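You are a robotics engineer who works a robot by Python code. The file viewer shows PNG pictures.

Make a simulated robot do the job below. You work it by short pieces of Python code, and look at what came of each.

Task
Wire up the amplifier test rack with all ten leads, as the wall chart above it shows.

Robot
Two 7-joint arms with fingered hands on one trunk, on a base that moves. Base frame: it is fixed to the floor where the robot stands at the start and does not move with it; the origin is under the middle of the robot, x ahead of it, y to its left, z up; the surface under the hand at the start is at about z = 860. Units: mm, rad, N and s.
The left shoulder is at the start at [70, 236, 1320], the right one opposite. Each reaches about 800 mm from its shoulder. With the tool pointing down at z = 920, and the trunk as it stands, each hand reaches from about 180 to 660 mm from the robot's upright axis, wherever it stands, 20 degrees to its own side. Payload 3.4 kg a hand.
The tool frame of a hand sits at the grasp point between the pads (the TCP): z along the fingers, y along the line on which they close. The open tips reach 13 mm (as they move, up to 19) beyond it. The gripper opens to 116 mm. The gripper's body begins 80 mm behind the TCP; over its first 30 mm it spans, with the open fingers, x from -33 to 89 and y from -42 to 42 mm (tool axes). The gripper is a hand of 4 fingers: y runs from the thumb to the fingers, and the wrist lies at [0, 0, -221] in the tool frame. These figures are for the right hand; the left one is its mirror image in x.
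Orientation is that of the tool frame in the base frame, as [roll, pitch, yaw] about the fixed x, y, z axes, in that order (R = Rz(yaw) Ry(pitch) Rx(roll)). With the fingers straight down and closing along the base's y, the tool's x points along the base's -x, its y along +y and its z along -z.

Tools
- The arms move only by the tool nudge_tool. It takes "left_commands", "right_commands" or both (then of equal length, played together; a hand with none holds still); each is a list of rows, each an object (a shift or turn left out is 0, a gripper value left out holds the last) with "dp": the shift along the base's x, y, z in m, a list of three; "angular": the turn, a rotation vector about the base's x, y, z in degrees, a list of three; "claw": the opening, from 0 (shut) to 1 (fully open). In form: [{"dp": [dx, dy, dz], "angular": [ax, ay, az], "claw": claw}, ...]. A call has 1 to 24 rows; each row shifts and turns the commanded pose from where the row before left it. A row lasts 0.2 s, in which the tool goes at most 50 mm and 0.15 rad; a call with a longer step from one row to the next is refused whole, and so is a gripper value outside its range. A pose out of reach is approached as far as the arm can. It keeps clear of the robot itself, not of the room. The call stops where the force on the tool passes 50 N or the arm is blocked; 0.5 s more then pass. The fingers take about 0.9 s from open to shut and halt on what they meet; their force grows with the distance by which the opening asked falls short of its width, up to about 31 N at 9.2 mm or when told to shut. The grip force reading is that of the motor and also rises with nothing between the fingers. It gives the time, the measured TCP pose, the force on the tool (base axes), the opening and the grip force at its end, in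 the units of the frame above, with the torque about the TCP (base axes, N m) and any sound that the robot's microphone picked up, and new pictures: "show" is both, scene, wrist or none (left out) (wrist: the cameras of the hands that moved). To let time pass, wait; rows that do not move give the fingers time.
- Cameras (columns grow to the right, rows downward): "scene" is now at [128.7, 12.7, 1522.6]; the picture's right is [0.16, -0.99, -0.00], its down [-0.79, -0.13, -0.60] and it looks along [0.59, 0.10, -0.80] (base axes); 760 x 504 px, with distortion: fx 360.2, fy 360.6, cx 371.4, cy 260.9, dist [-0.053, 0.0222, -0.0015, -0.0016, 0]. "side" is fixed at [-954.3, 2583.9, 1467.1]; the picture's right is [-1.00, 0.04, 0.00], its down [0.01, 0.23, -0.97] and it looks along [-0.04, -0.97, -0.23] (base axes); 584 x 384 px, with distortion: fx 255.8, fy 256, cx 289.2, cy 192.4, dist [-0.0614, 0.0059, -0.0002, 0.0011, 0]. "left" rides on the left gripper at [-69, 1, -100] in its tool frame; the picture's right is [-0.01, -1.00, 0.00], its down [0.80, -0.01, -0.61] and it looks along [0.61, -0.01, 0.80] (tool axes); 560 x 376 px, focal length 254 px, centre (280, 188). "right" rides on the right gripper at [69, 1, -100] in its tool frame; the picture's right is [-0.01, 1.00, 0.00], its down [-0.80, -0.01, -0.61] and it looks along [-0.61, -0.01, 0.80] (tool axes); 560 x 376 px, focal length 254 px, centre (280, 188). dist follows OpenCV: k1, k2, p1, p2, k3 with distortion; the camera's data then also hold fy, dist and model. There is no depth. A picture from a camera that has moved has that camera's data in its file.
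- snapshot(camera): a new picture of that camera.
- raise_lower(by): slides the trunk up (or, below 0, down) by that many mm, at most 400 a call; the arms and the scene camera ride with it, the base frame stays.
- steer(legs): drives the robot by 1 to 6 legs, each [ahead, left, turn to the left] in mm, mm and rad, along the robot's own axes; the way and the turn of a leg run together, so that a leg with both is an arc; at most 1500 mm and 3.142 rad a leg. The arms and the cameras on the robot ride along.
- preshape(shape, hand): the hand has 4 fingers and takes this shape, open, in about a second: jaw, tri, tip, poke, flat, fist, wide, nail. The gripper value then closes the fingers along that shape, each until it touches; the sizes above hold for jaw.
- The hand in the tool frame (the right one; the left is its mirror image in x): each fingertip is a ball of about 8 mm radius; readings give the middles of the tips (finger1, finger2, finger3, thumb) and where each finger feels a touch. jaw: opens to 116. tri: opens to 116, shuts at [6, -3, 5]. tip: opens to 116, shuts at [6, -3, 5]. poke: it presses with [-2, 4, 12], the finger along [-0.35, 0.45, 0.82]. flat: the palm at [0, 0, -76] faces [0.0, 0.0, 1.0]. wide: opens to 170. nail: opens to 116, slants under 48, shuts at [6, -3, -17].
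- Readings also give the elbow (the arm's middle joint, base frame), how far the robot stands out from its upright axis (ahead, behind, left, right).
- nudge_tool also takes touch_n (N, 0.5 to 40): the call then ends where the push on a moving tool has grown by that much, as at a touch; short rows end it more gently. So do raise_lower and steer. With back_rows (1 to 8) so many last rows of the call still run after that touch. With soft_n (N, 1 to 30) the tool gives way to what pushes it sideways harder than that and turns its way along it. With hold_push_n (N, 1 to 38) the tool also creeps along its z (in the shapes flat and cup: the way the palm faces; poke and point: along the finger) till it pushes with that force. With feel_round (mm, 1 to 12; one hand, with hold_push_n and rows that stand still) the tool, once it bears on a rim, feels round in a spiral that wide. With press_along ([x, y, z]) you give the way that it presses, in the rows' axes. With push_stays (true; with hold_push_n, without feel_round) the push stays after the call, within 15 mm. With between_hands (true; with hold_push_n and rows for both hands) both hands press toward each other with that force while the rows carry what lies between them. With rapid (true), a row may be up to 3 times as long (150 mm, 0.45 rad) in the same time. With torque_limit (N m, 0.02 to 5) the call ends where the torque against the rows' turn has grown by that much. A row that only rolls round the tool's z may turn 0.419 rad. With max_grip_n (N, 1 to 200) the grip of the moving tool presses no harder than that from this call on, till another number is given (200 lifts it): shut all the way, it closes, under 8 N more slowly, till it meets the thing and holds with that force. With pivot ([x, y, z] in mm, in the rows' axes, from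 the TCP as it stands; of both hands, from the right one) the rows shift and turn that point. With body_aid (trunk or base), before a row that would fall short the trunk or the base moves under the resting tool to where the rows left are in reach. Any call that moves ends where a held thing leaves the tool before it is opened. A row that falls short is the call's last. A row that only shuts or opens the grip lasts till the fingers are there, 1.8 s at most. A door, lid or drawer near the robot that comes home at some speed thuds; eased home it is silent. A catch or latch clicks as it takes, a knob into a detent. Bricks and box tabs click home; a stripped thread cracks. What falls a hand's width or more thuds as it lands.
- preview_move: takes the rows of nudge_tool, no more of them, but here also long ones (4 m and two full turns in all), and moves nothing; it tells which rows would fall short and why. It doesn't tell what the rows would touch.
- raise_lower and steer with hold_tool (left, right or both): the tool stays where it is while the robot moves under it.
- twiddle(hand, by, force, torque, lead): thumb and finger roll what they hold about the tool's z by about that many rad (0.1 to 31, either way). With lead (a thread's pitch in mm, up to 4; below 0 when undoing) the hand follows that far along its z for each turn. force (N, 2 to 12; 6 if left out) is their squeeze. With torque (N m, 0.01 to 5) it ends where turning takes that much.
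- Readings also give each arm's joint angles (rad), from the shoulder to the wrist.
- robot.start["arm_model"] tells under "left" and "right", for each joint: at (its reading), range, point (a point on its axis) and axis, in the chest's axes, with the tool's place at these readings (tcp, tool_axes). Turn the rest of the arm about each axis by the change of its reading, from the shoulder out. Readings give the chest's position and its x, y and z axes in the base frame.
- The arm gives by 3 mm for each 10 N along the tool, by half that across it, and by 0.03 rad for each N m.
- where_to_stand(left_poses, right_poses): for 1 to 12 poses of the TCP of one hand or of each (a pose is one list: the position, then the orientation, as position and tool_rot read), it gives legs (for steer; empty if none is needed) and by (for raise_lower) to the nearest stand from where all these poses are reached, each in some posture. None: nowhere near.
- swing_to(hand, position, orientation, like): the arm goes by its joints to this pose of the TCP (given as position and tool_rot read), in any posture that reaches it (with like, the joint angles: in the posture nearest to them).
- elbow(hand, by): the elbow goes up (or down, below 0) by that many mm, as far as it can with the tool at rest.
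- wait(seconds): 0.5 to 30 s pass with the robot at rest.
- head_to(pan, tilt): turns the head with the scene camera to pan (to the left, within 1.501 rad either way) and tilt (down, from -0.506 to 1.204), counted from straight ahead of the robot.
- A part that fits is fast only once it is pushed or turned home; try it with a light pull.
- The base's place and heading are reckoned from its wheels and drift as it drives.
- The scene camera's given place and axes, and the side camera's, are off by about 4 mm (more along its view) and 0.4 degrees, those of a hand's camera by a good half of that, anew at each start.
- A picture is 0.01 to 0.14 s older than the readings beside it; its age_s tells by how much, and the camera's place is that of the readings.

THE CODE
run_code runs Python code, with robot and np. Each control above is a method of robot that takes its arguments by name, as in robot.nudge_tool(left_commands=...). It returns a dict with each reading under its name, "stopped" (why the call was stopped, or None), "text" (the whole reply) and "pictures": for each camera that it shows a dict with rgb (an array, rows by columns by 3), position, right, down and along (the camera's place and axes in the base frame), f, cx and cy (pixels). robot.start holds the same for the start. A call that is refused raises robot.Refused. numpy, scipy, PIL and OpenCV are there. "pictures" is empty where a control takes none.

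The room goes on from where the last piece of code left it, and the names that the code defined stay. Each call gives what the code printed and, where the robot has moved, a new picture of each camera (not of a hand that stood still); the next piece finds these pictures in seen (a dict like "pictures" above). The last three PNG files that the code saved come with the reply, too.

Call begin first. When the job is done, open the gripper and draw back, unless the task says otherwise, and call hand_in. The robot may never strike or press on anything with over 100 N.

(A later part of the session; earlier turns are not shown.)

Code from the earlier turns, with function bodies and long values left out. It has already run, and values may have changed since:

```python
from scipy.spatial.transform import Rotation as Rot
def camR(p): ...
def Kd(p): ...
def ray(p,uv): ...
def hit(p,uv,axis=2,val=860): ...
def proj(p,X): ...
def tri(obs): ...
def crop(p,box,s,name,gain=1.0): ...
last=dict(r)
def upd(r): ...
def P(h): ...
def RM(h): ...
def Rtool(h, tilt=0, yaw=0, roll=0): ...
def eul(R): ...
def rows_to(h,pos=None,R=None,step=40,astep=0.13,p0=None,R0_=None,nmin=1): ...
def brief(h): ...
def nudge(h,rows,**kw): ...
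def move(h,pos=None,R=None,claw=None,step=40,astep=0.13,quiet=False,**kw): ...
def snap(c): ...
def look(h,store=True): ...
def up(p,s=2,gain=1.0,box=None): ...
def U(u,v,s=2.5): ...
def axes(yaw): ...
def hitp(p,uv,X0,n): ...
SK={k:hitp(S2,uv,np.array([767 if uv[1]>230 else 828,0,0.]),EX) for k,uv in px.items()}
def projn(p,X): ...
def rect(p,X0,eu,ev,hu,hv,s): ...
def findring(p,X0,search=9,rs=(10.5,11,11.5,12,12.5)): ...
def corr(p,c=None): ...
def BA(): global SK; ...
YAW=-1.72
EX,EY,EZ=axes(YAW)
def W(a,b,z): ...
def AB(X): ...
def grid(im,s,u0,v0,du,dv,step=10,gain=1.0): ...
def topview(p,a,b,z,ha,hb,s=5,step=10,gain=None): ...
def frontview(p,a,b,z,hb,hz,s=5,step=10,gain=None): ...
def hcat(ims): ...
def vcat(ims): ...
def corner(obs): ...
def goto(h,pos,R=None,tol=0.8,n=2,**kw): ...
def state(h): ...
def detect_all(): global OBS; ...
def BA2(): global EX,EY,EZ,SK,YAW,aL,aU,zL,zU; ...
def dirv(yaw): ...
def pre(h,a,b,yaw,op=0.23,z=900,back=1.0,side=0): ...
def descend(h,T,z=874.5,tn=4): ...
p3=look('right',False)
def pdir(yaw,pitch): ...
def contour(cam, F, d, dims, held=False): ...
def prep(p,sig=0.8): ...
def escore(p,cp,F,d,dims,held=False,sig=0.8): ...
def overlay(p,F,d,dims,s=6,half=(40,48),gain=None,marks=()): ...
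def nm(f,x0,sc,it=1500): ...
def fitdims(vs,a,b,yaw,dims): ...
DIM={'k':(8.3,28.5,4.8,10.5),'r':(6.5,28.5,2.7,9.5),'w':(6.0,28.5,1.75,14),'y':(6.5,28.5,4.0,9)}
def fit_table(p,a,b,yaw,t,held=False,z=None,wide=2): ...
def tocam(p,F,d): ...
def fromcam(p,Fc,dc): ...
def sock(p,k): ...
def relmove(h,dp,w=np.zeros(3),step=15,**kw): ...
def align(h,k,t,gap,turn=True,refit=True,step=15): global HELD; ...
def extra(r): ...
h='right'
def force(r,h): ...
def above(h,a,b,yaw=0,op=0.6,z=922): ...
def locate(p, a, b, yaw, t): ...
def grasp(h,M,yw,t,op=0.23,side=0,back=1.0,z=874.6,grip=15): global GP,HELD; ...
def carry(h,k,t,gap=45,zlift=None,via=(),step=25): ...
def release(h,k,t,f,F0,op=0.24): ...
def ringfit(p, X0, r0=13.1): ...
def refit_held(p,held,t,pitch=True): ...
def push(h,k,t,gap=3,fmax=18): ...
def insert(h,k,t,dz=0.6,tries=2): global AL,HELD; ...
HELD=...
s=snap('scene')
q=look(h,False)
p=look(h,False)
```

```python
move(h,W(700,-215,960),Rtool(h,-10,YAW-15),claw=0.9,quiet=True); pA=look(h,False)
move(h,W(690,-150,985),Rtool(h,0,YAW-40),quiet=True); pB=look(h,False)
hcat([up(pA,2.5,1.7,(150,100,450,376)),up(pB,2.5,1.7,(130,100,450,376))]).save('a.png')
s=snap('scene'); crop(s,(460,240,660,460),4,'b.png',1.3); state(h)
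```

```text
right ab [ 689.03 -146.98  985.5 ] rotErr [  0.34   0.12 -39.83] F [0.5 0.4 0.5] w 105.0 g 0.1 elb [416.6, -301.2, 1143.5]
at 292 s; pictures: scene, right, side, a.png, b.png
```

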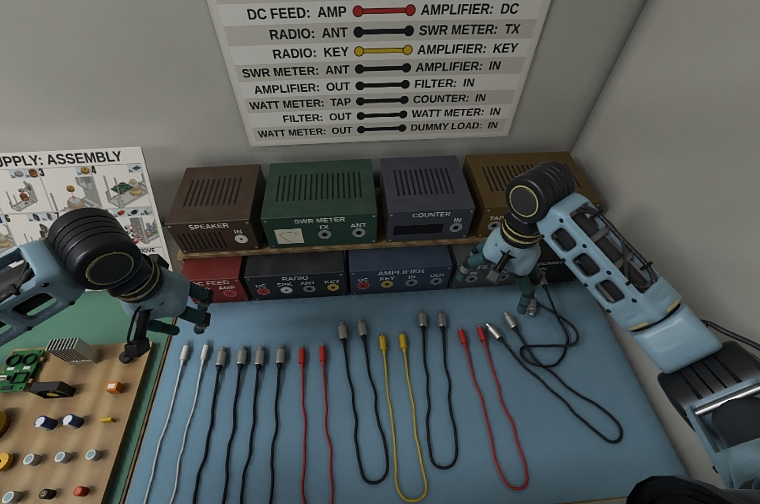

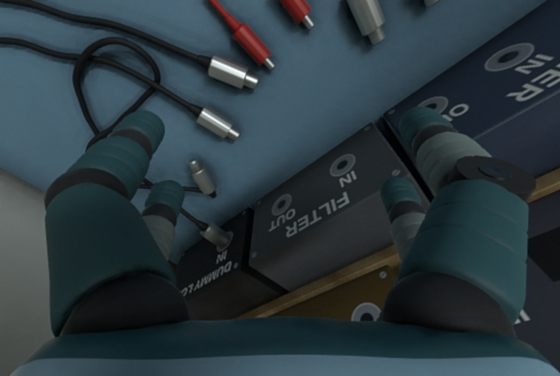

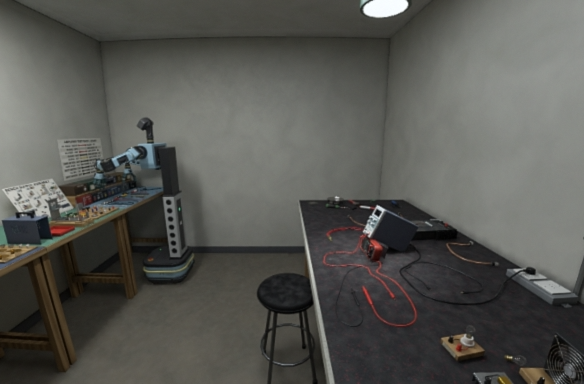

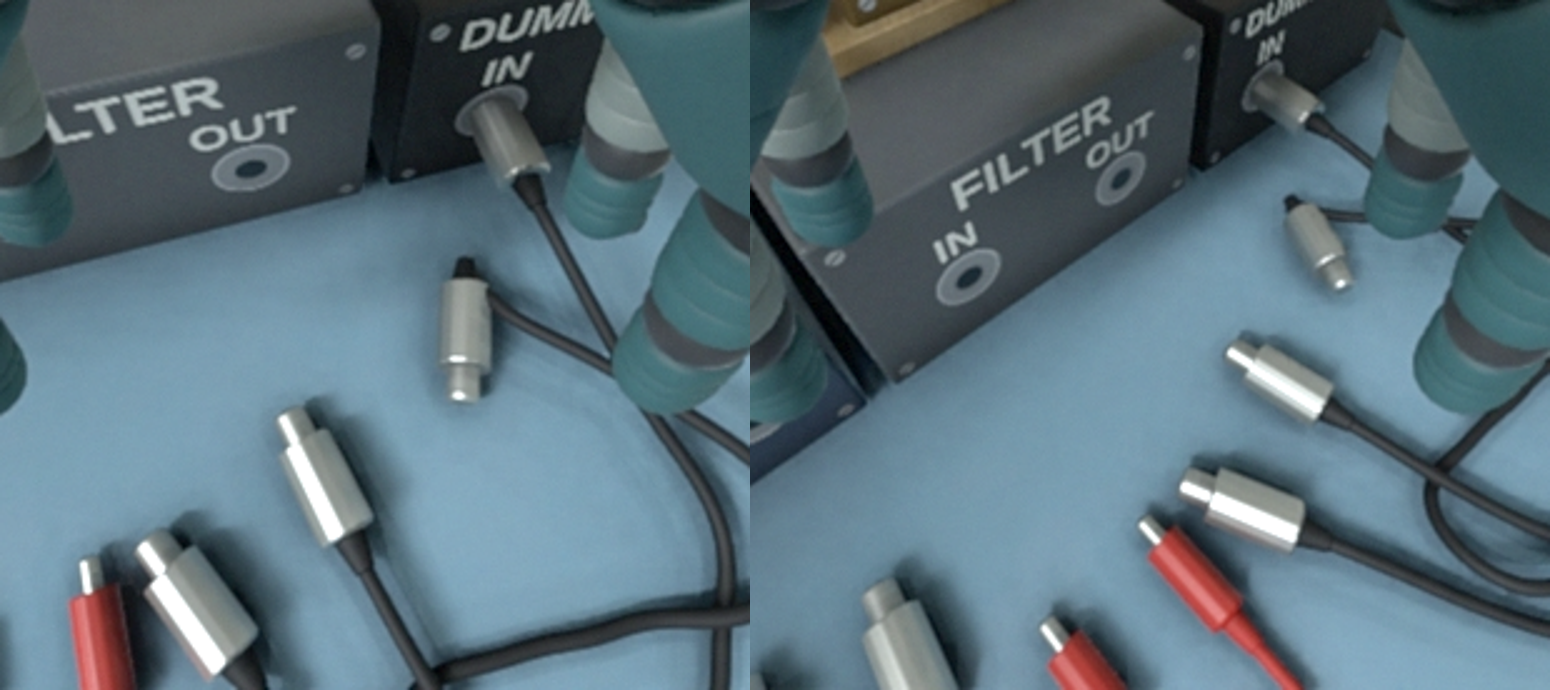

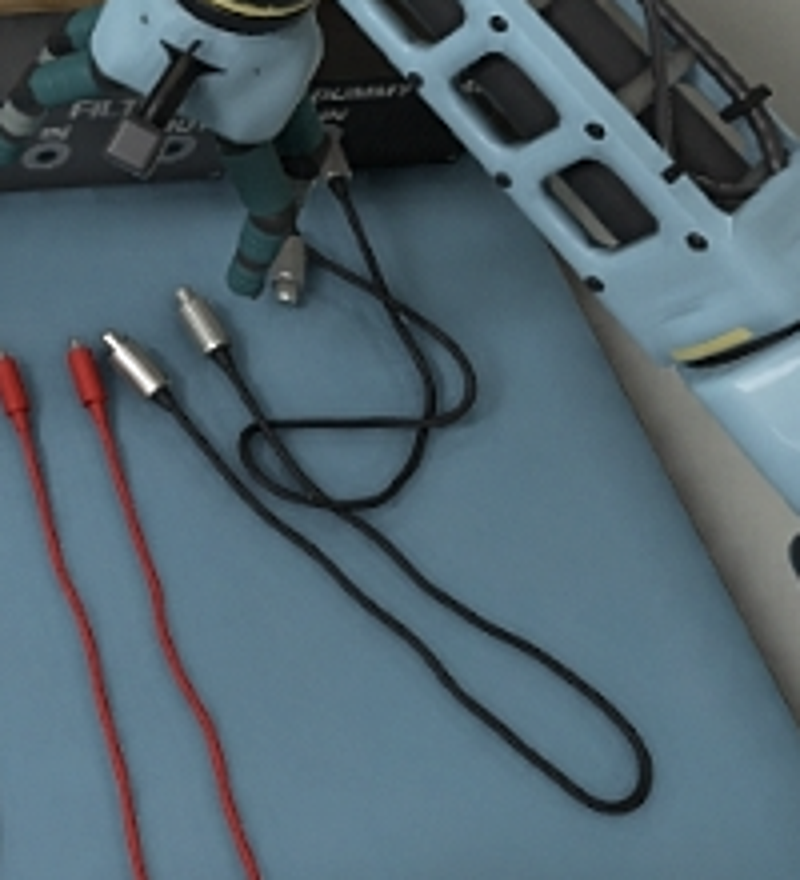

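```python
p=above(h,703,-265,-20,z=932)
M,yw,I=locate(p,705,-265,158,'k')
hcat([I,topview(p,690,-265,868,60,60,5)]).save('b.png')
print(M,yw)
```

```text
right ab [ 681.42 -258.85  931.7 ] rotErr [  0.07  -0.13 -19.6 ] F [-0.1  0.5  0.7] w 69.0 g 0.1 elb [377.2, -342.9, 1165.9] 
plug mid [ 706.89 -265.8   869.5 ] yaw 159.0 score 0.77
[ 706.89 -265.8   869.5 ] 159.0245381749943
at 295 s; pictures: scene, right, side, b.png
```

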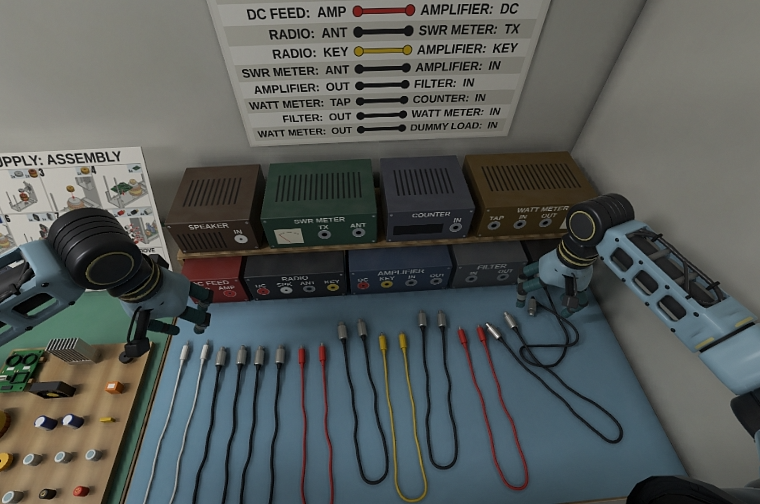

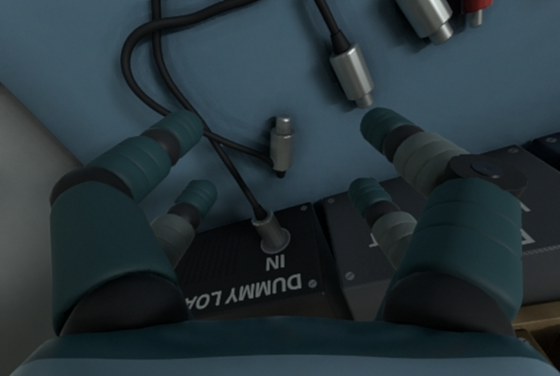

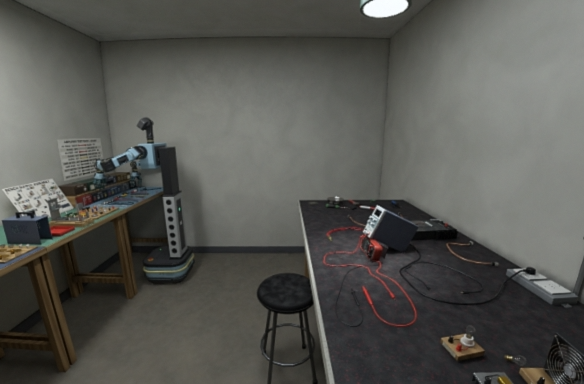

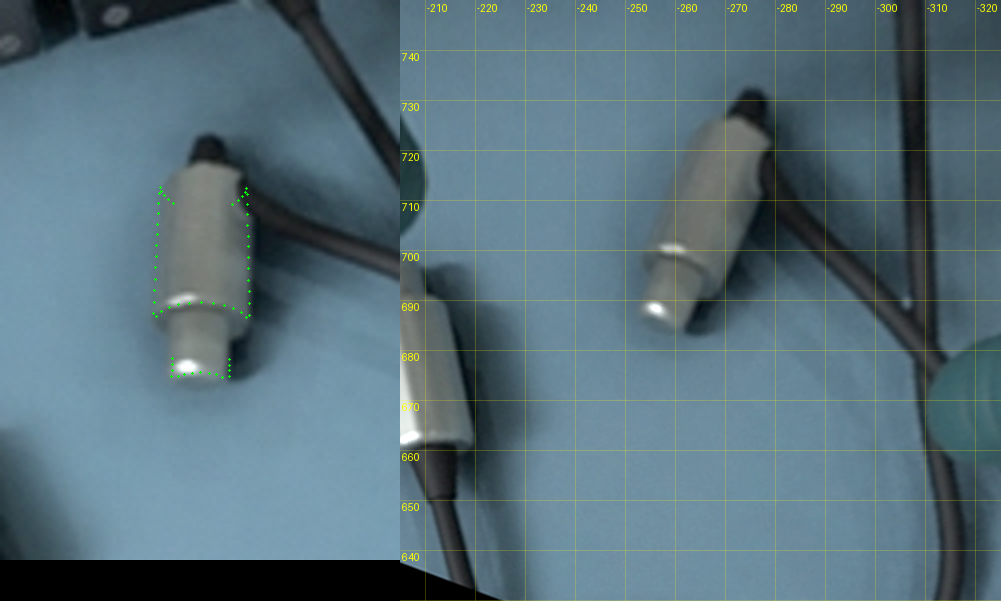

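```python
T=pre(h,703.5,-264.5,-21,0.21,902,0); descend(h,T,876)
g1=look(h,False)
for g in(15,200):
    r=nudge(h,[{'claw':0.0}],max_grip_n=g); print(g,r.get(h+'_touch'),last[h+'_fingertips'],last[h+'_grip_force'],last[h+'_width'])
    r=upd(robot.wait(seconds=1.5)); print(g,r.get(h+'_touch'),last[h+'_fingertips'],last[h+'_grip_force'],last[h+'_width'])
g2=look(h,False); state(h)
hcat([up(x,3,1.7,(170,130,390,330)) for x in(g1,g2)]).save('a.png')
```

```text
right ab [ 685.85 -256.42  877.7 ] rotErr [ -0.01  -0.47 -21.26] F [ 0.1 -0.4  3.6] w 24.5 g 0.0 elb [376.3, -326.1, 1149.6] 
15 [None, [-19.3, 1.8, 3.7], [-18.2, -14.0, 3.8], None] [[18.3, 5.9, 6.0], [-19.4, 8.0, 2.9], [-19.3, -19.3, 3.8], [17.9, -3.9, 4.9]] 15.1 0.1
15 [None, [-19.4, 2.0, 2.4], [-17.3, -13.4, 4.0], None] [[18.3, 5.9, 6.0], [-19.4, 8.0, 2.9], [-19.3, -19.3, 3.8], [18.6, -2.9, 4.5]] 14.5 0.1
200 [None, [-18.6, 2.2, 2.7], [-18.0, -14.3, 4.1], None] [[18.3, 5.9, 6.0], [-18.8, 7.3, 2.8], [-19.1, -18.7, 3.9], [18.6, -2.9, 4.5]] 30.7 0.1
200 [None, [-18.2, 1.1, 3.2], [-18.1, -13.6, 3.6], None] [[18.3, 5.9, 6.0], [-18.8, 7.3, 2.8], [-19.1, -18.7, 3.9], [18.6, -2.9, 4.5]] 31.4 0.1
right ab [ 686.87 -257.29  877.5 ] rotErr [ -0.26  -0.47 -21.44] F [-0.6 -3.3  4.8] w 0.1 g 31.1 elb [376.3, -326.1, 1149.6]
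at 308 s; pictures: scene, right, side, a.png
```

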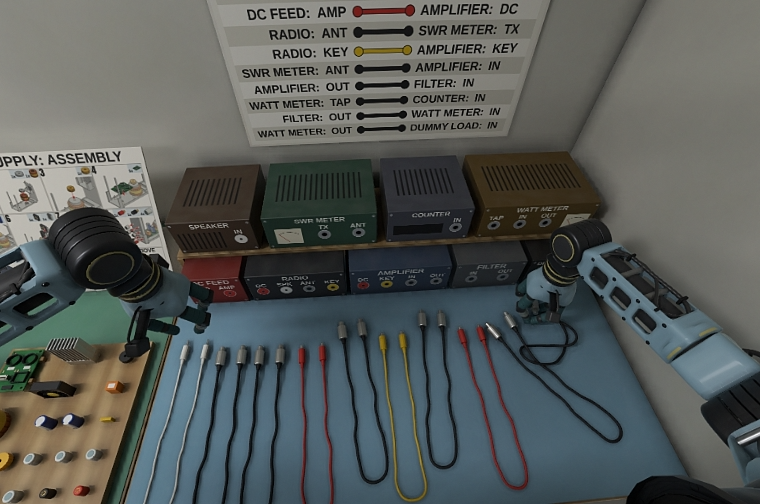

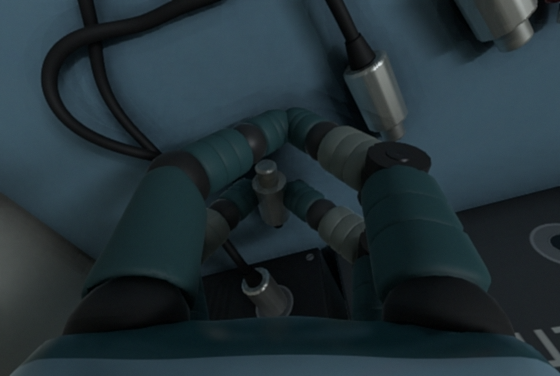

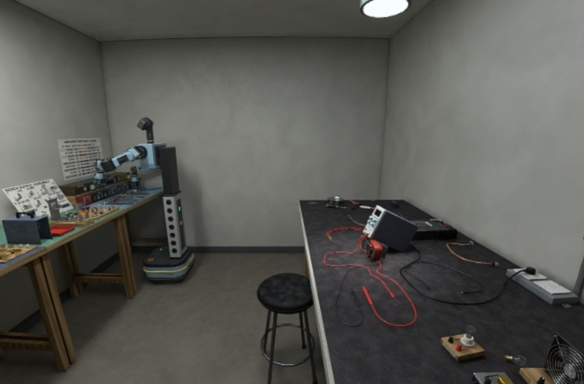

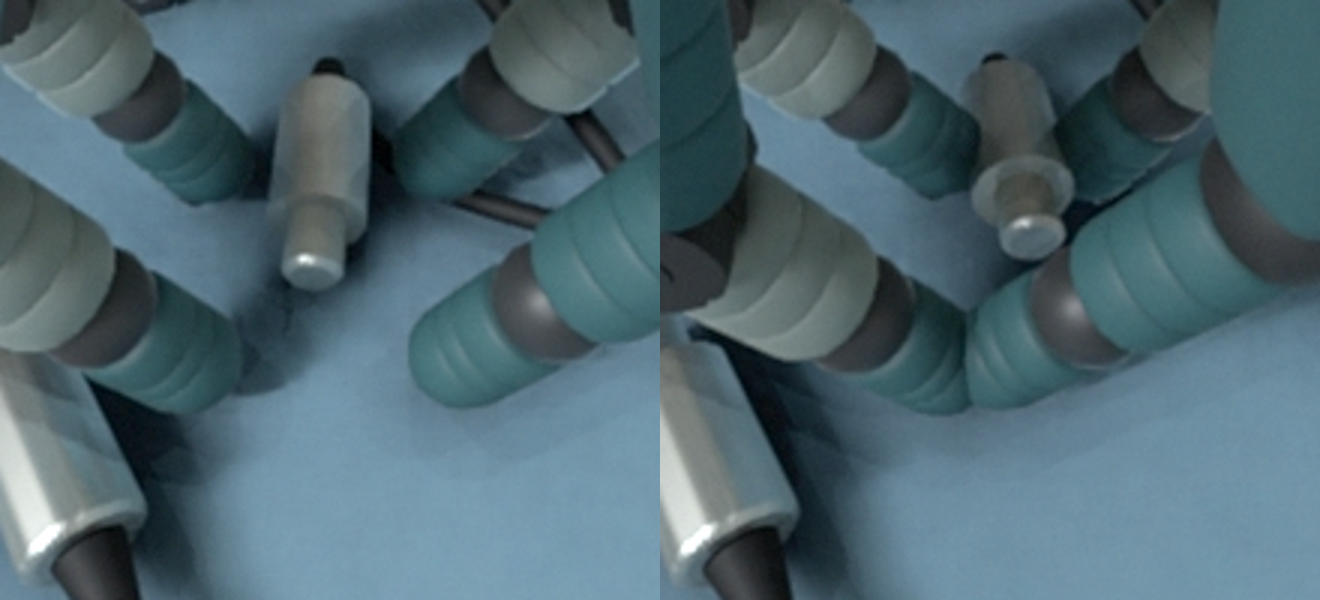

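```python
def fing(h,r): print('  touch',r.get(h+'_touch'),'tips',last[h+'_fingertips'],'g',last[h+'_grip_force'],'w',last[h+'_width'])
r=nudge(h,[{'dp':[0,0,0.008]}]*4+[{}]); fing(h,r)
r=nudge(h,[{'claw':0.0},{}],max_grip_n=200); fing(h,r)
q=look(h,False); up(q,3,1.7,(150,130,410,376)).save('a.png'); state(h); print(last['right_joint angles'])
def rows_pivot(h,c0,c1,ang,n):
    # turn about vertical through point c0 (rides with tool), carrying it to c1
    p0=P(h);off=p0-c0;rows=[];prev=p0
    for i in range(1,n+1):
        p=c0+(c1-c0)*i/n+Rot.from_euler('z',ang*i/n,degrees=True).apply(off)
        rows.append({'dp':((p-prev)/1000).tolist(),'angular':[0,0,ang/n]});prev=p
    return rows
c0=P(h)+RM(h)@np.array([-19,-5,4.]);rows=rows_pivot(h,c0,W(655,-258,c0[2]+10),-155,22)
print(robot.preview_move(right_commands=rows)['text'])
```

```text
touch [None, [-19.0, 2.3, 2.4], [-17.4, -12.4, 3.0], None] tips [[18.3, 5.9, 6.0], [-18.8, 7.3, 2.8], [-19.1, -18.7, 3.9], [18.6, -2.9, 4.5]] g 31.2 w 0.1
  touch [None, [-19.0, 1.7, 2.5], [-17.8, -13.1, 3.7], None] tips [[18.3, 5.9, 6.0], [-18.8, 7.3, 2.8], [-19.1, -18.7, 3.9], [18.6, -2.9, 4.5]] g 30.7 w 0.1
right ab [ 686.93 -255.89  908.6 ] rotErr [  0.04  -0.24 -21.32] F [ 0.1 -0.1 -0.2] w 0.1 g 31.2 elb [377.2, -332.8, 1157.0] 
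[0.387, 0.881, -0.492, 1.524, 0.939, -1.532, -0.902]
every row is in reach
right fingertips at the last pose, as now bent (base frame): [[686.0, -288.0, 913.0], [648.0, -290.0, 916.0], [647.0, -265.0, 915.0], [684.0, -279.0, 914.0]]
at 316 s; pictures: scene, right, side, a.png
```

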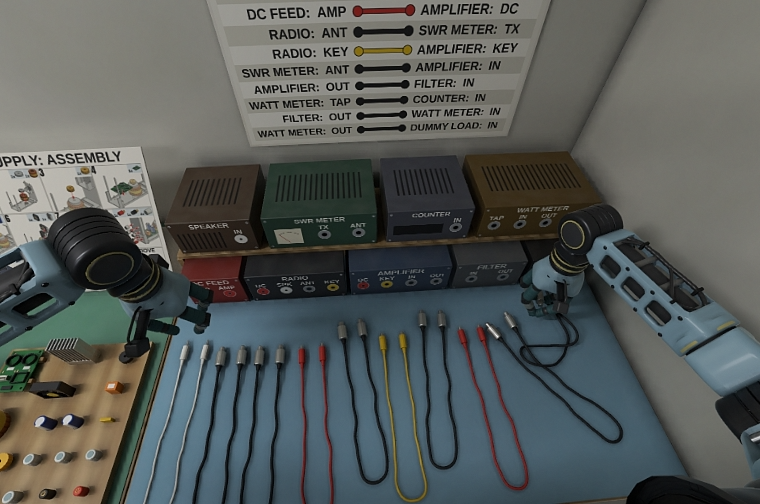

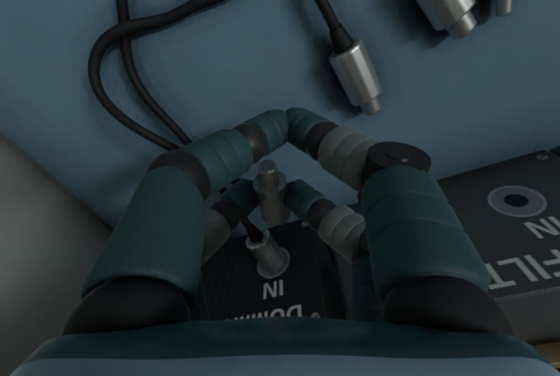

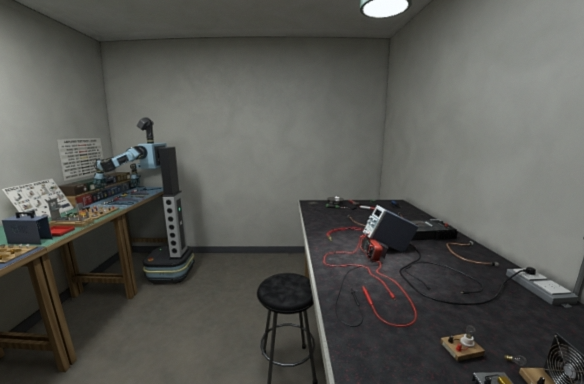

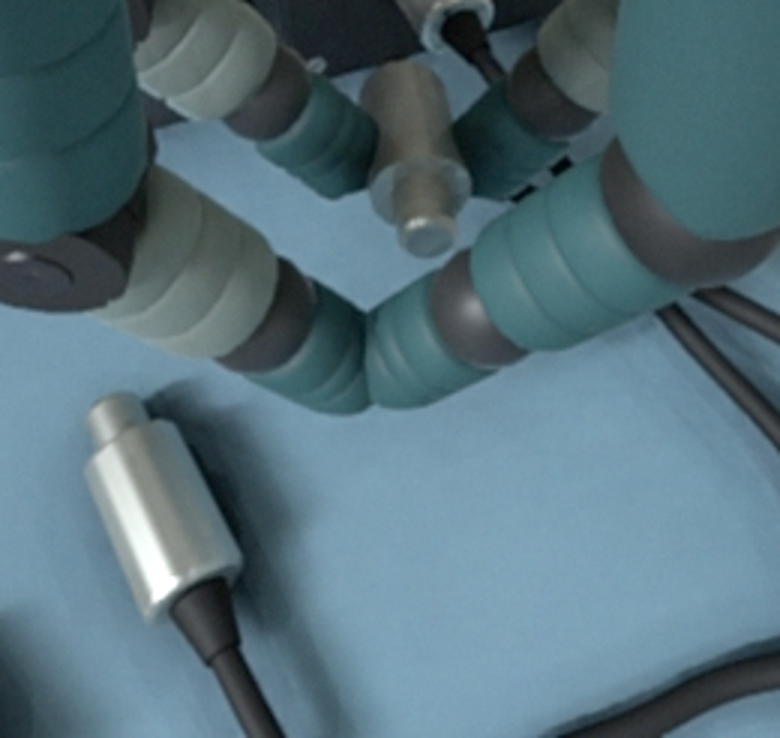

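```python
rows=rows_pivot(h,c0,W(668,-256,c0[2]+10),-160,23)
r=nudge(h,rows); state(h); fing(h,r)
q=look(h,False)
T=P(h).copy(); r=descend(h,T,878,3)
q2=look(h,False)
hcat([up(x,2,1.7,(100,100,460,376)) for x in(q,q2)]).save('a.png')
```

```text
right ab [ 687.82 -262.37  917.  ] rotErr [  0.81   0.02 178.71] F [ 1.2 -0.3 -0.8] w 0.1 g 31.1 elb [378.6, -257.8, 1095.3] 
  touch [None, [-18.8, 2.6, 3.0], [-17.8, -13.2, 4.6], None] tips [[18.3, 5.9, 6.0], [-18.8, 7.3, 2.8], [-19.1, -18.7, 3.9], [18.6, -2.9, 4.5]] g 31.1 w 0.1
right ab [ 687.32 -262.38  878.9 ] rotErr [  0.81   0.02 178.71] F [ 0.7  0.6 -0.9] w 0.1 g 31.8 elb [377.8, -254.4, 1089.3]
at 324 s; pictures: scene, right, side, a.png
```

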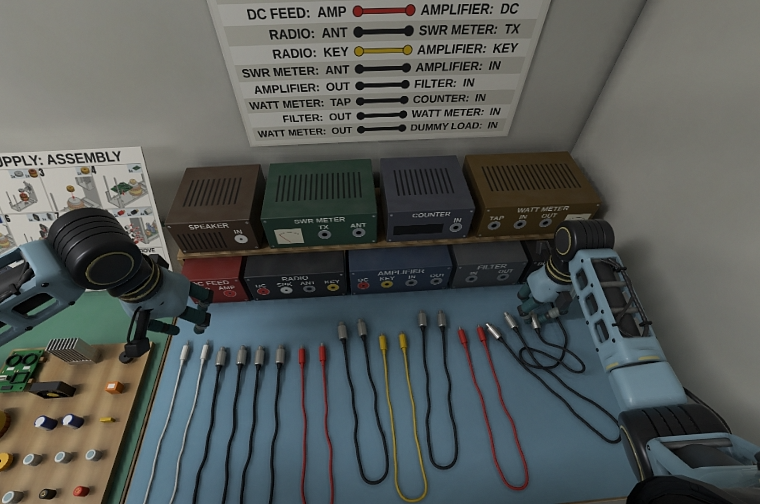

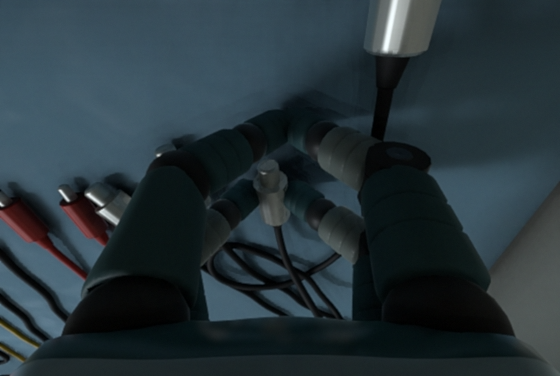

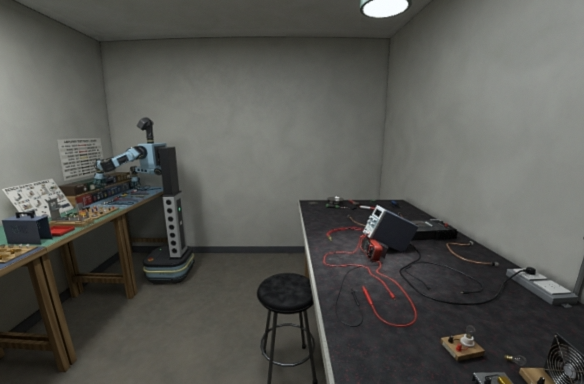

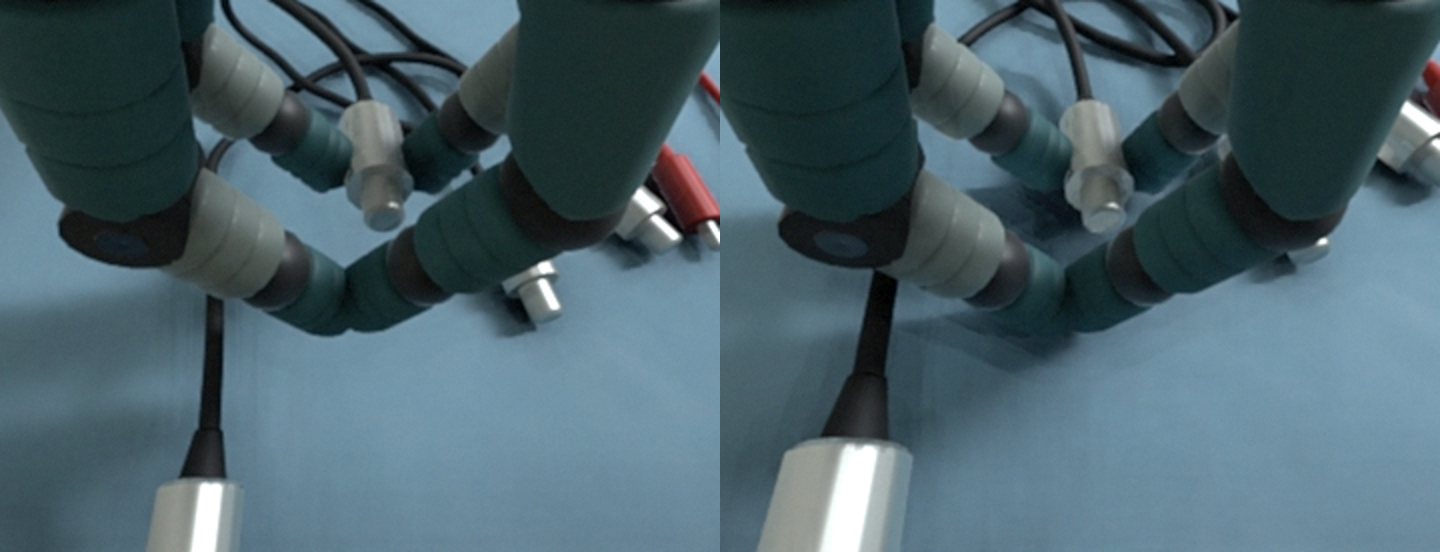

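```python
r=descend(h,P(h),876,3)
nudge(h,[{'claw':0.22},{}]); relmove(h,50*EZ,step=10); relmove(h,-25*EX)
r=nudge(h,[{'angular':[0,0,181/23]}]*23); state(h)
p=above(h,668,-256,0,z=930)
topview(p,650,-250,868,75,90,5).save('a.png')
```

```text
right ab [ 686.82 -262.5   874.  ] rotErr [  0.81   0.02 178.71] F [-0.6 -0.2  0.4] w 0.1 g 30.8 elb [373.0, -253.1, 1088.3] 
right ab [ 663.71 -262.28  923.5 ] rotErr [ 0.1   0.17 -0.47] F [0.3 0.2 0. ] w 26.9 g 0.0 elb [357.1, -354.0, 1173.4] 
right ab [ 643.84 -256.96  929.3 ] rotErr [-0.02  0.17  0.16] F [ 0.2 -0.2 -0.3] w 68.2 g 0.0 elb [344.2, -361.7, 1177.6]
at 336 s; pictures: scene, right, side, a.png
```

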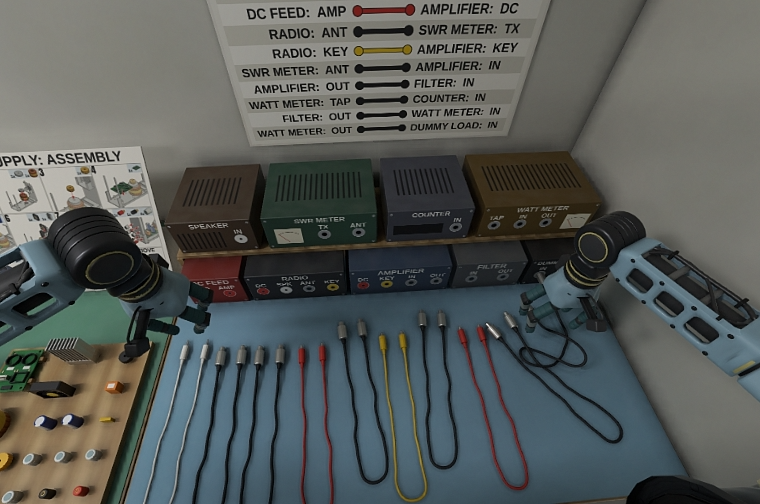

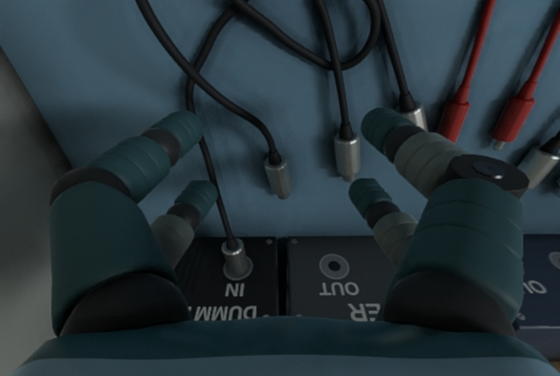

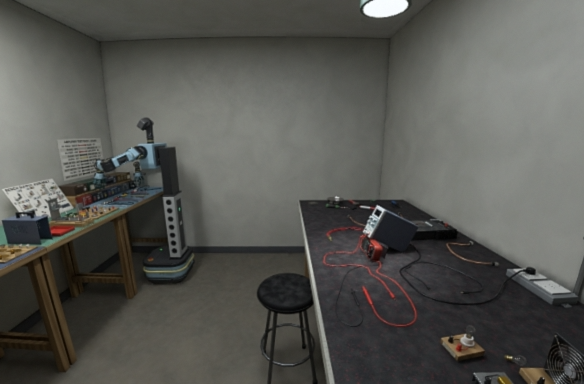

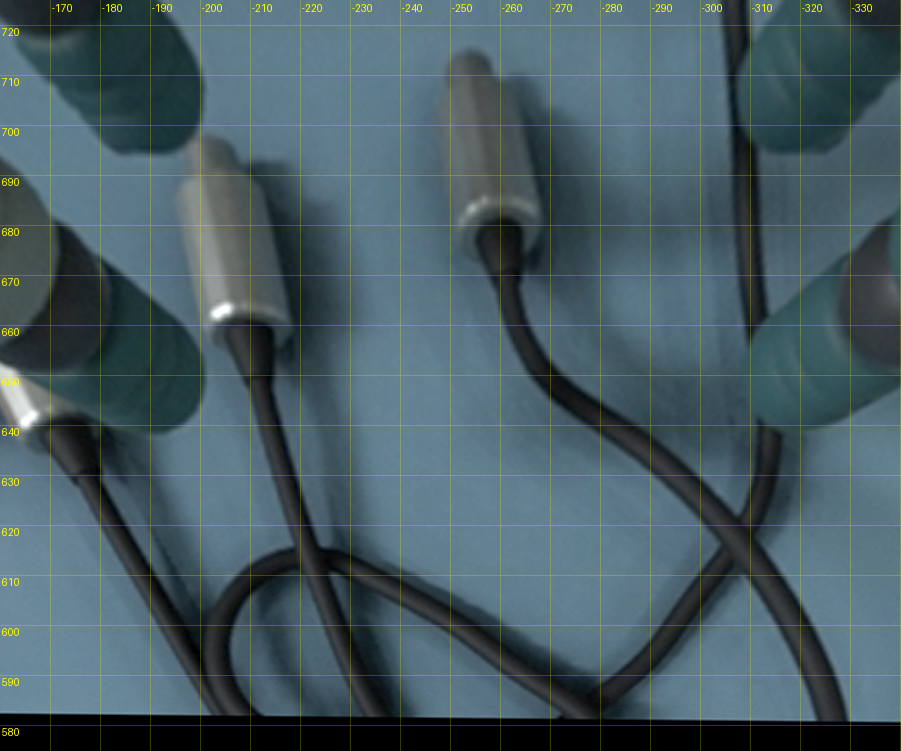

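```python
def tuck(h='right',lim=-330):
    if last['right_elbow'][1]<lim:
        r=upd(robot.elbow(hand='right',by=-45)); extra(r); print('  elbow',last['right_elbow'])
tuck()
pA=p
move(h,W(680,-215,935),Rtool(h,0,YAW-65),quiet=True); pB=look(h,False); state(h)
def fitfree(vs,a,b,z,yaw,pitch,t):
    cps=[corr(p) for p in vs];best=None
    for dz in(0,4):
      for dp in(0,-10):
        x=np.array([a,b,z+dz,yaw,pitch+dp],float)
        for sig in(1.5,0.8):
            s=nm(lambda x:-sum(escore(p,cp,W(*x[:3]),pdir(x[3],x[4]),DIM[t],False,sig) for p,cp in zip(vs,cps)),x,[2,2,2,4,4],400);x=s.x
        if best is None or s.fun<best.fun: best=s
    x=best.x;print(x,best.fun); return x,hcat([overlay(p,W(*x[:3]),pdir(x[3],x[4]),DIM[t],5,half=(55,55)) for p in vs])
x,I=fitfree([pA,pB],704,-255,868,9,-5,'k'); I.save('a.png')
```

```text
elbow [339.0, -332.2, 1137.1]
right ab [ 680.93 -215.25  936.3 ] rotErr [ -0.17  -0.18 -64.98] F [-0.8 -0.6  0. ] w 68.7 g 0.2 elb [376.3, -270.5, 1098.8] 
[ 702.28 -255.26  868.79    9.01  -12.21] -1.3984963514281912
at 340 s; pictures: scene, right, side, a.png
```

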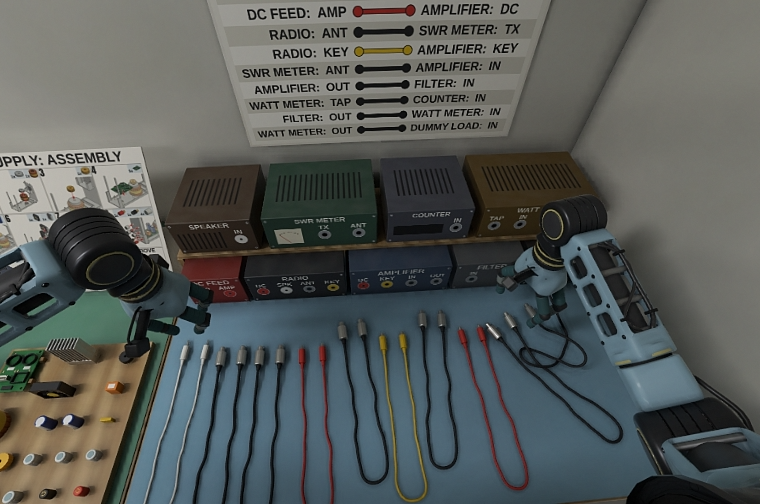

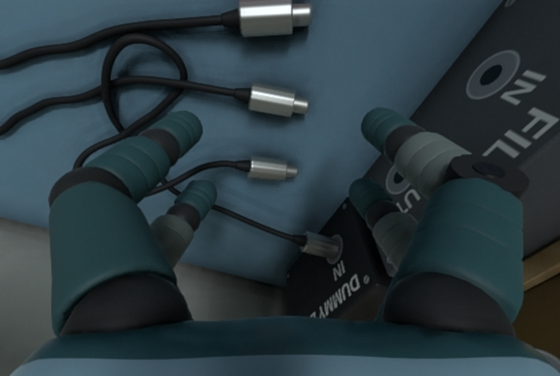

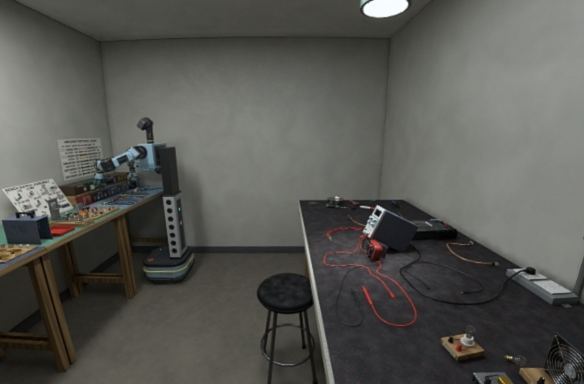

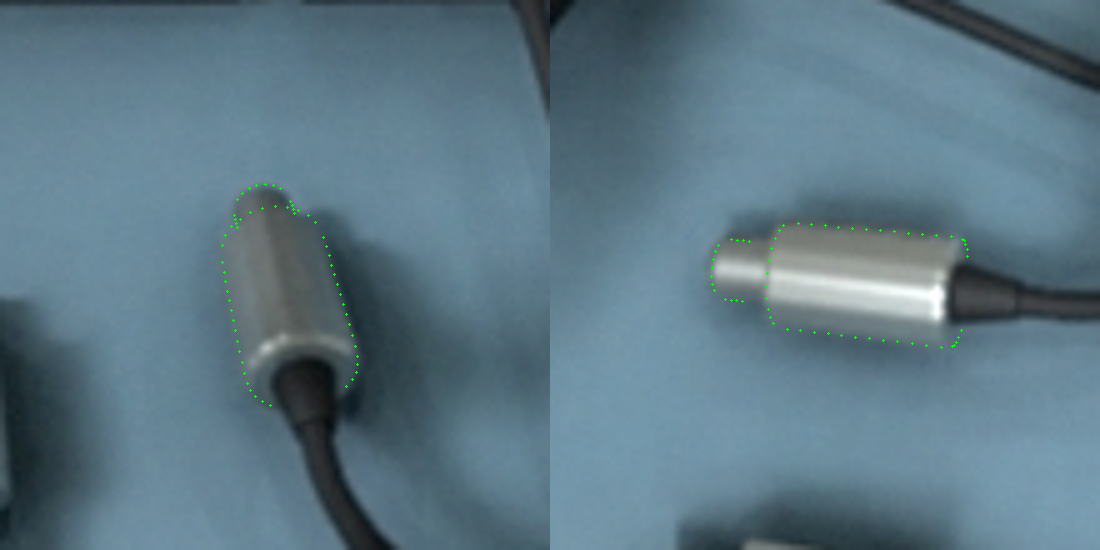

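```python
def front_idx(h): return (1,2)
def squeeze(h,n=3):
    ts=[];r=None
    for i in range(n):
        r=nudge(h,[{}]); t=r.get(h+'_touch') or [None]*4
        if t[1] is not None and t[2] is not None: ts.append([t[1],t[2]])
    tp=np.array(last[h+'_fingertips'])
    c=np.mean(ts,0) if ts else None
    print('  front gap %.1f mid %.1f z %.1f | rear gap %.1f | contacts'%(abs(tp[1,1]-tp[2,1]),(tp[1,1]+tp[2,1])/2,tp[1:3,2].mean(),abs(tp[0,1]-tp[3,1])),None if c is None else c.ravel(),len(ts))
    return c,abs(tp[1,1]-tp[2,1])
def grasp(h,M,yw,t,op=0.23,side=0,back=1.0,z=875.8,pitch=0,hyaw=None,tilt=0):
    global HELD,GP
    hy=yw if hyaw is None else hyaw
    d=dirv(hy);R=Rtool(h,tilt,YAW+hy);fx=np.array([-19. if h=='right' else 19.,0,4.5])
    T=W(M[0],M[1],z-4.5)-back*d+side*np.cross(EZ,d)-R@fx; zt=T[2]
    goto(h,np.array([T[0],T[1],zt+24]),R,claw=op)
    r=descend(h,T,zt)
    g1=look(h,False)
    if r['stopped'] and P(h)[2]>zt+2.5:
        print('BLOCKED'); up(g1,3,1.5,(130,100,430,376)).save('a.png'); return False
    r=nudge(h,[{'claw':0.0},{},{}],max_grip_n=200); squeeze(h)
    g2=look(h,False); state(h)
    cp=corr(g2);dims=DIM[t];zm=M[2];best=None
    M0=g2['tcp']+g2['Rt']@(fx+np.array([0,np.array(last[h+'_fingertips'])[1:3,1].mean(),0]))+back*d
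    for da in(-2,0,2):
        for y0 in(yw,hy):
            x=np.array([M0@EX+da,M0@EY,y0])
            for sig in(1.5,0.8):
                s=nm(lambda x:-escore(g2,cp,W(x[0],x[1],zm)+14.2*pdir(x[2],pitch),pdir(x[2],pitch),dims,True,sig),x,[1,1,2],150);x=s.x
            if best is None or s.fun<best.fun: best=s
    x=best.x;dd=pdir(x[2],pitch);F=W(x[0],x[1],zm)+14.2*dd
    print('  mid in tool',(F-14.2*dd-g2['tcp'])@g2['Rt'],'yaw in hand',round(x[2]-hy,1),'score',round(-best.fun,2))
    HELD=tocam(g2,F,dd)
    nudge(h,[{'dp':[0,0,0.008]}]*4); g3=look(h,False); GP=(g1,g2,g3); c,gap=squeeze(h)
    hcat([up(g1,2,1.5,(150,130,410,370)),overlay(g2,F,dd,DIM[t],5),overlay(g3,*fromcam(g3,*HELD),DIM[t],5)]).save('a.png')
    return c is not None and gap<2*dims[0]+11.5
M=AB(W(*x[:3])-14.2*pdir(x[3],x[4]));M[2]+=0.5;print(M)
move(h,W(668,-258,930),Rtool(h,0,YAW+9),quiet=True); tuck()
print(grasp(h,M,9,'k',op=0.22,z=876.5,pitch=-12))
```

```text
[ 688.57 -257.43  872.29]
  elbow [358.1, -275.8, 1097.5]
right ab [ 667.06 -260.68  876.8 ] rotErr [0.03 0.12 9.  ] F [ 0.1 -0.4 -0.6] w 25.9 g 0.1 elb [354.7, -270.6, 1091.3] 
  front gap 24.0 mid 1.1 z 3.8 | rear gap 11.1 | contacts [-17.87   9.3    4.53 -19.03  -7.1    4.  ] 3
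right ab [ 667.35 -260.37  876.7 ] rotErr [0.09 0.12 9.05] F [-0.3  0.2  0. ] w 0.0 g 31.4 elb [354.7, -270.6, 1091.3] 
  mid in tool [-22.12   1.68   4.37] yaw in hand -1.7 score 0.73
  front gap 26.1 mid 2.1 z 3.6 | rear gap 11.1 | contacts [-18.17   8.8    4.23 -19.07  -7.3    4.3 ] 3
True
at 355 s; pictures: scene, right, side, a.png
```

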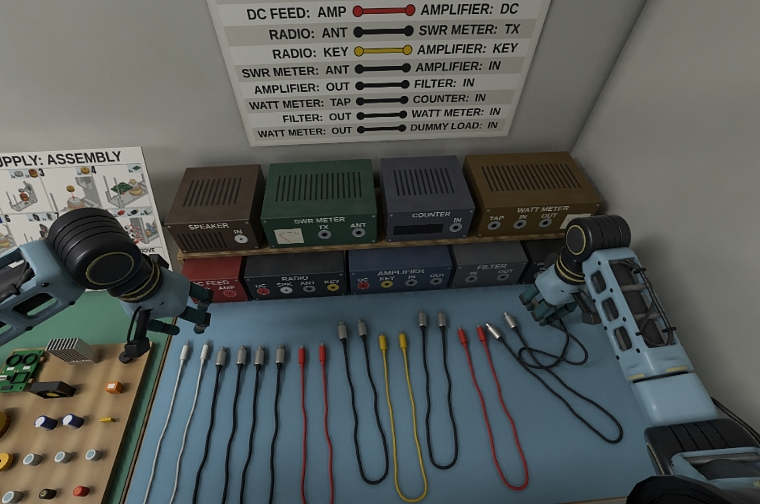

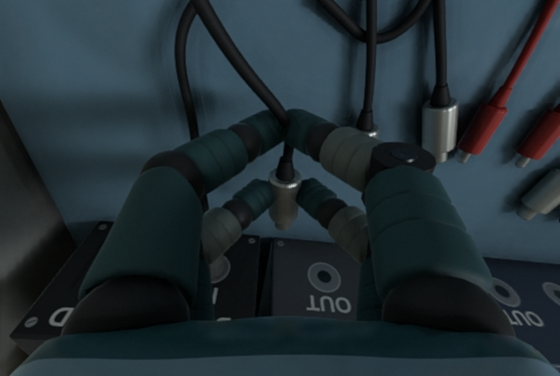

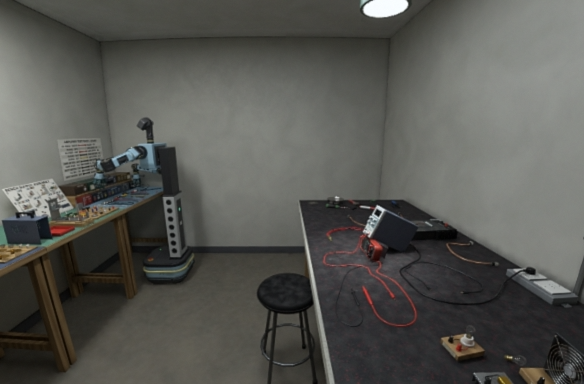

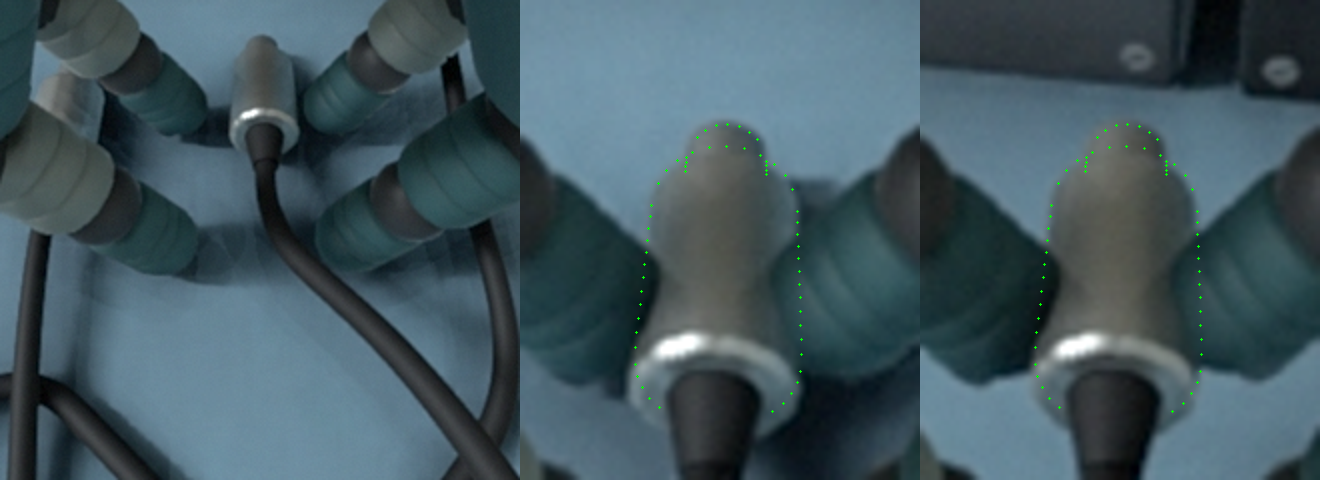

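```python
def profile(p,u0,w=5):
    a=p['rgb'].astype(float)[:,u0-w:u0+w+1]; return a.mean(1)
for nm_,x_,u in(('p3',p3,282),('now',GP[2],285)):
    pr_=profile(x_,u,4); g=pr_.mean(1); rb=(pr_[:,0]-pr_[:,2])
    print(nm_,'rim',[(v,int(g[v])) for v in range(174,188)]); print('   tip',[(v,int(g[v]),int(rb[v])) for v in range(220,237)])
F,d=fromcam(GP[2],*HELD);Mm=F-14.2*d;cp=corr(GP[2]);yw_=np.degrees(np.arctan2(d@EY,d@EX))
for pt in(0,-4,-8,-12):
    dd=pdir(yw_,pt);uu=np.cross(dd,np.cross(EZ,dd));uu/=np.linalg.norm(uu)
    a=projn(cp,Mm+(14.2+10.1)*dd+4.4*uu);b=projn(cp,Mm-13.9*dd+7.8*uu);print(pt,a,b,a[1]-b[1])
H=HELD
for i in range(4): H=refit_held(GP[2],H,'k')
hcat([up(p3,8,1.7,(245,135,310,215)),up(GP[2],8,1.7,(245,135,310,215))]).save('a.png')
```

```text
p3 rim [(174, 12), (175, 12), (176, 14), (177, 23), (178, 30), (179, 40), (180, 61), (181, 75), (182, 82), (183, 79), (184, 67), (185, 62), (186, 62), (187, 62)]
   tip [(220, 52, 4), (221, 52, 4), (222, 51, 4), (223, 48, 3), (224, 44, 1), (225, 45, 1), (226, 45, 1), (227, 45, 1), (228, 47, 0), (229, 49, 0), (230, 46, 0), (231, 34, -1), (232, 17, -2), (233, 11, -4), (234, 12, -5), (235, 12, -5), (236, 12, -5)]
now rim [(174, 17), (175, 17), (176, 17), (177, 17), (178, 17), (179, 15), (180, 15), (181, 26), (182, 29), (183, 32), (184, 58), (185, 83), (186, 94), (187, 86)]
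   tip [(220, 50, 3), (221, 50, 2), (222, 51, 2), (223, 50, 1), (224, 50, 0), (225, 50, 0), (226, 50, -1), (227, 51, -2), (228, 51, -4), (229, 51, -9), (230, 50, -15), (231, 52, -21), (232, 50, -24), (233, 50, -24), (234, 47, -24), (235, 46, -23), (236, 46, -22)]
0 [282.27 235.53] [284.02 186.4 ] 49.12985625609184
-4 [282.23 233.6 ] [284.03 188.58] 45.01964222649298
-8 [282.19 231.56] [284.03 190.84] 40.72497669448532
-12 [282.15 229.41] [284.03 193.14] 36.27099362810722
  refit [-0.9   0.19 -0.45  2.25] 0.696 0.73 pitch -9.7
  refit [-0.42  0.01 -0.    1.68] 0.748 0.764 pitch -8.0
  refit [-0.    0.04 -0.25  0.59] 0.773 0.776 pitch -7.4
  refit [-0.    0.02  0.06  0.23] 0.777 0.778 pitch -7.2
at 355 s; pictures: a.png
```

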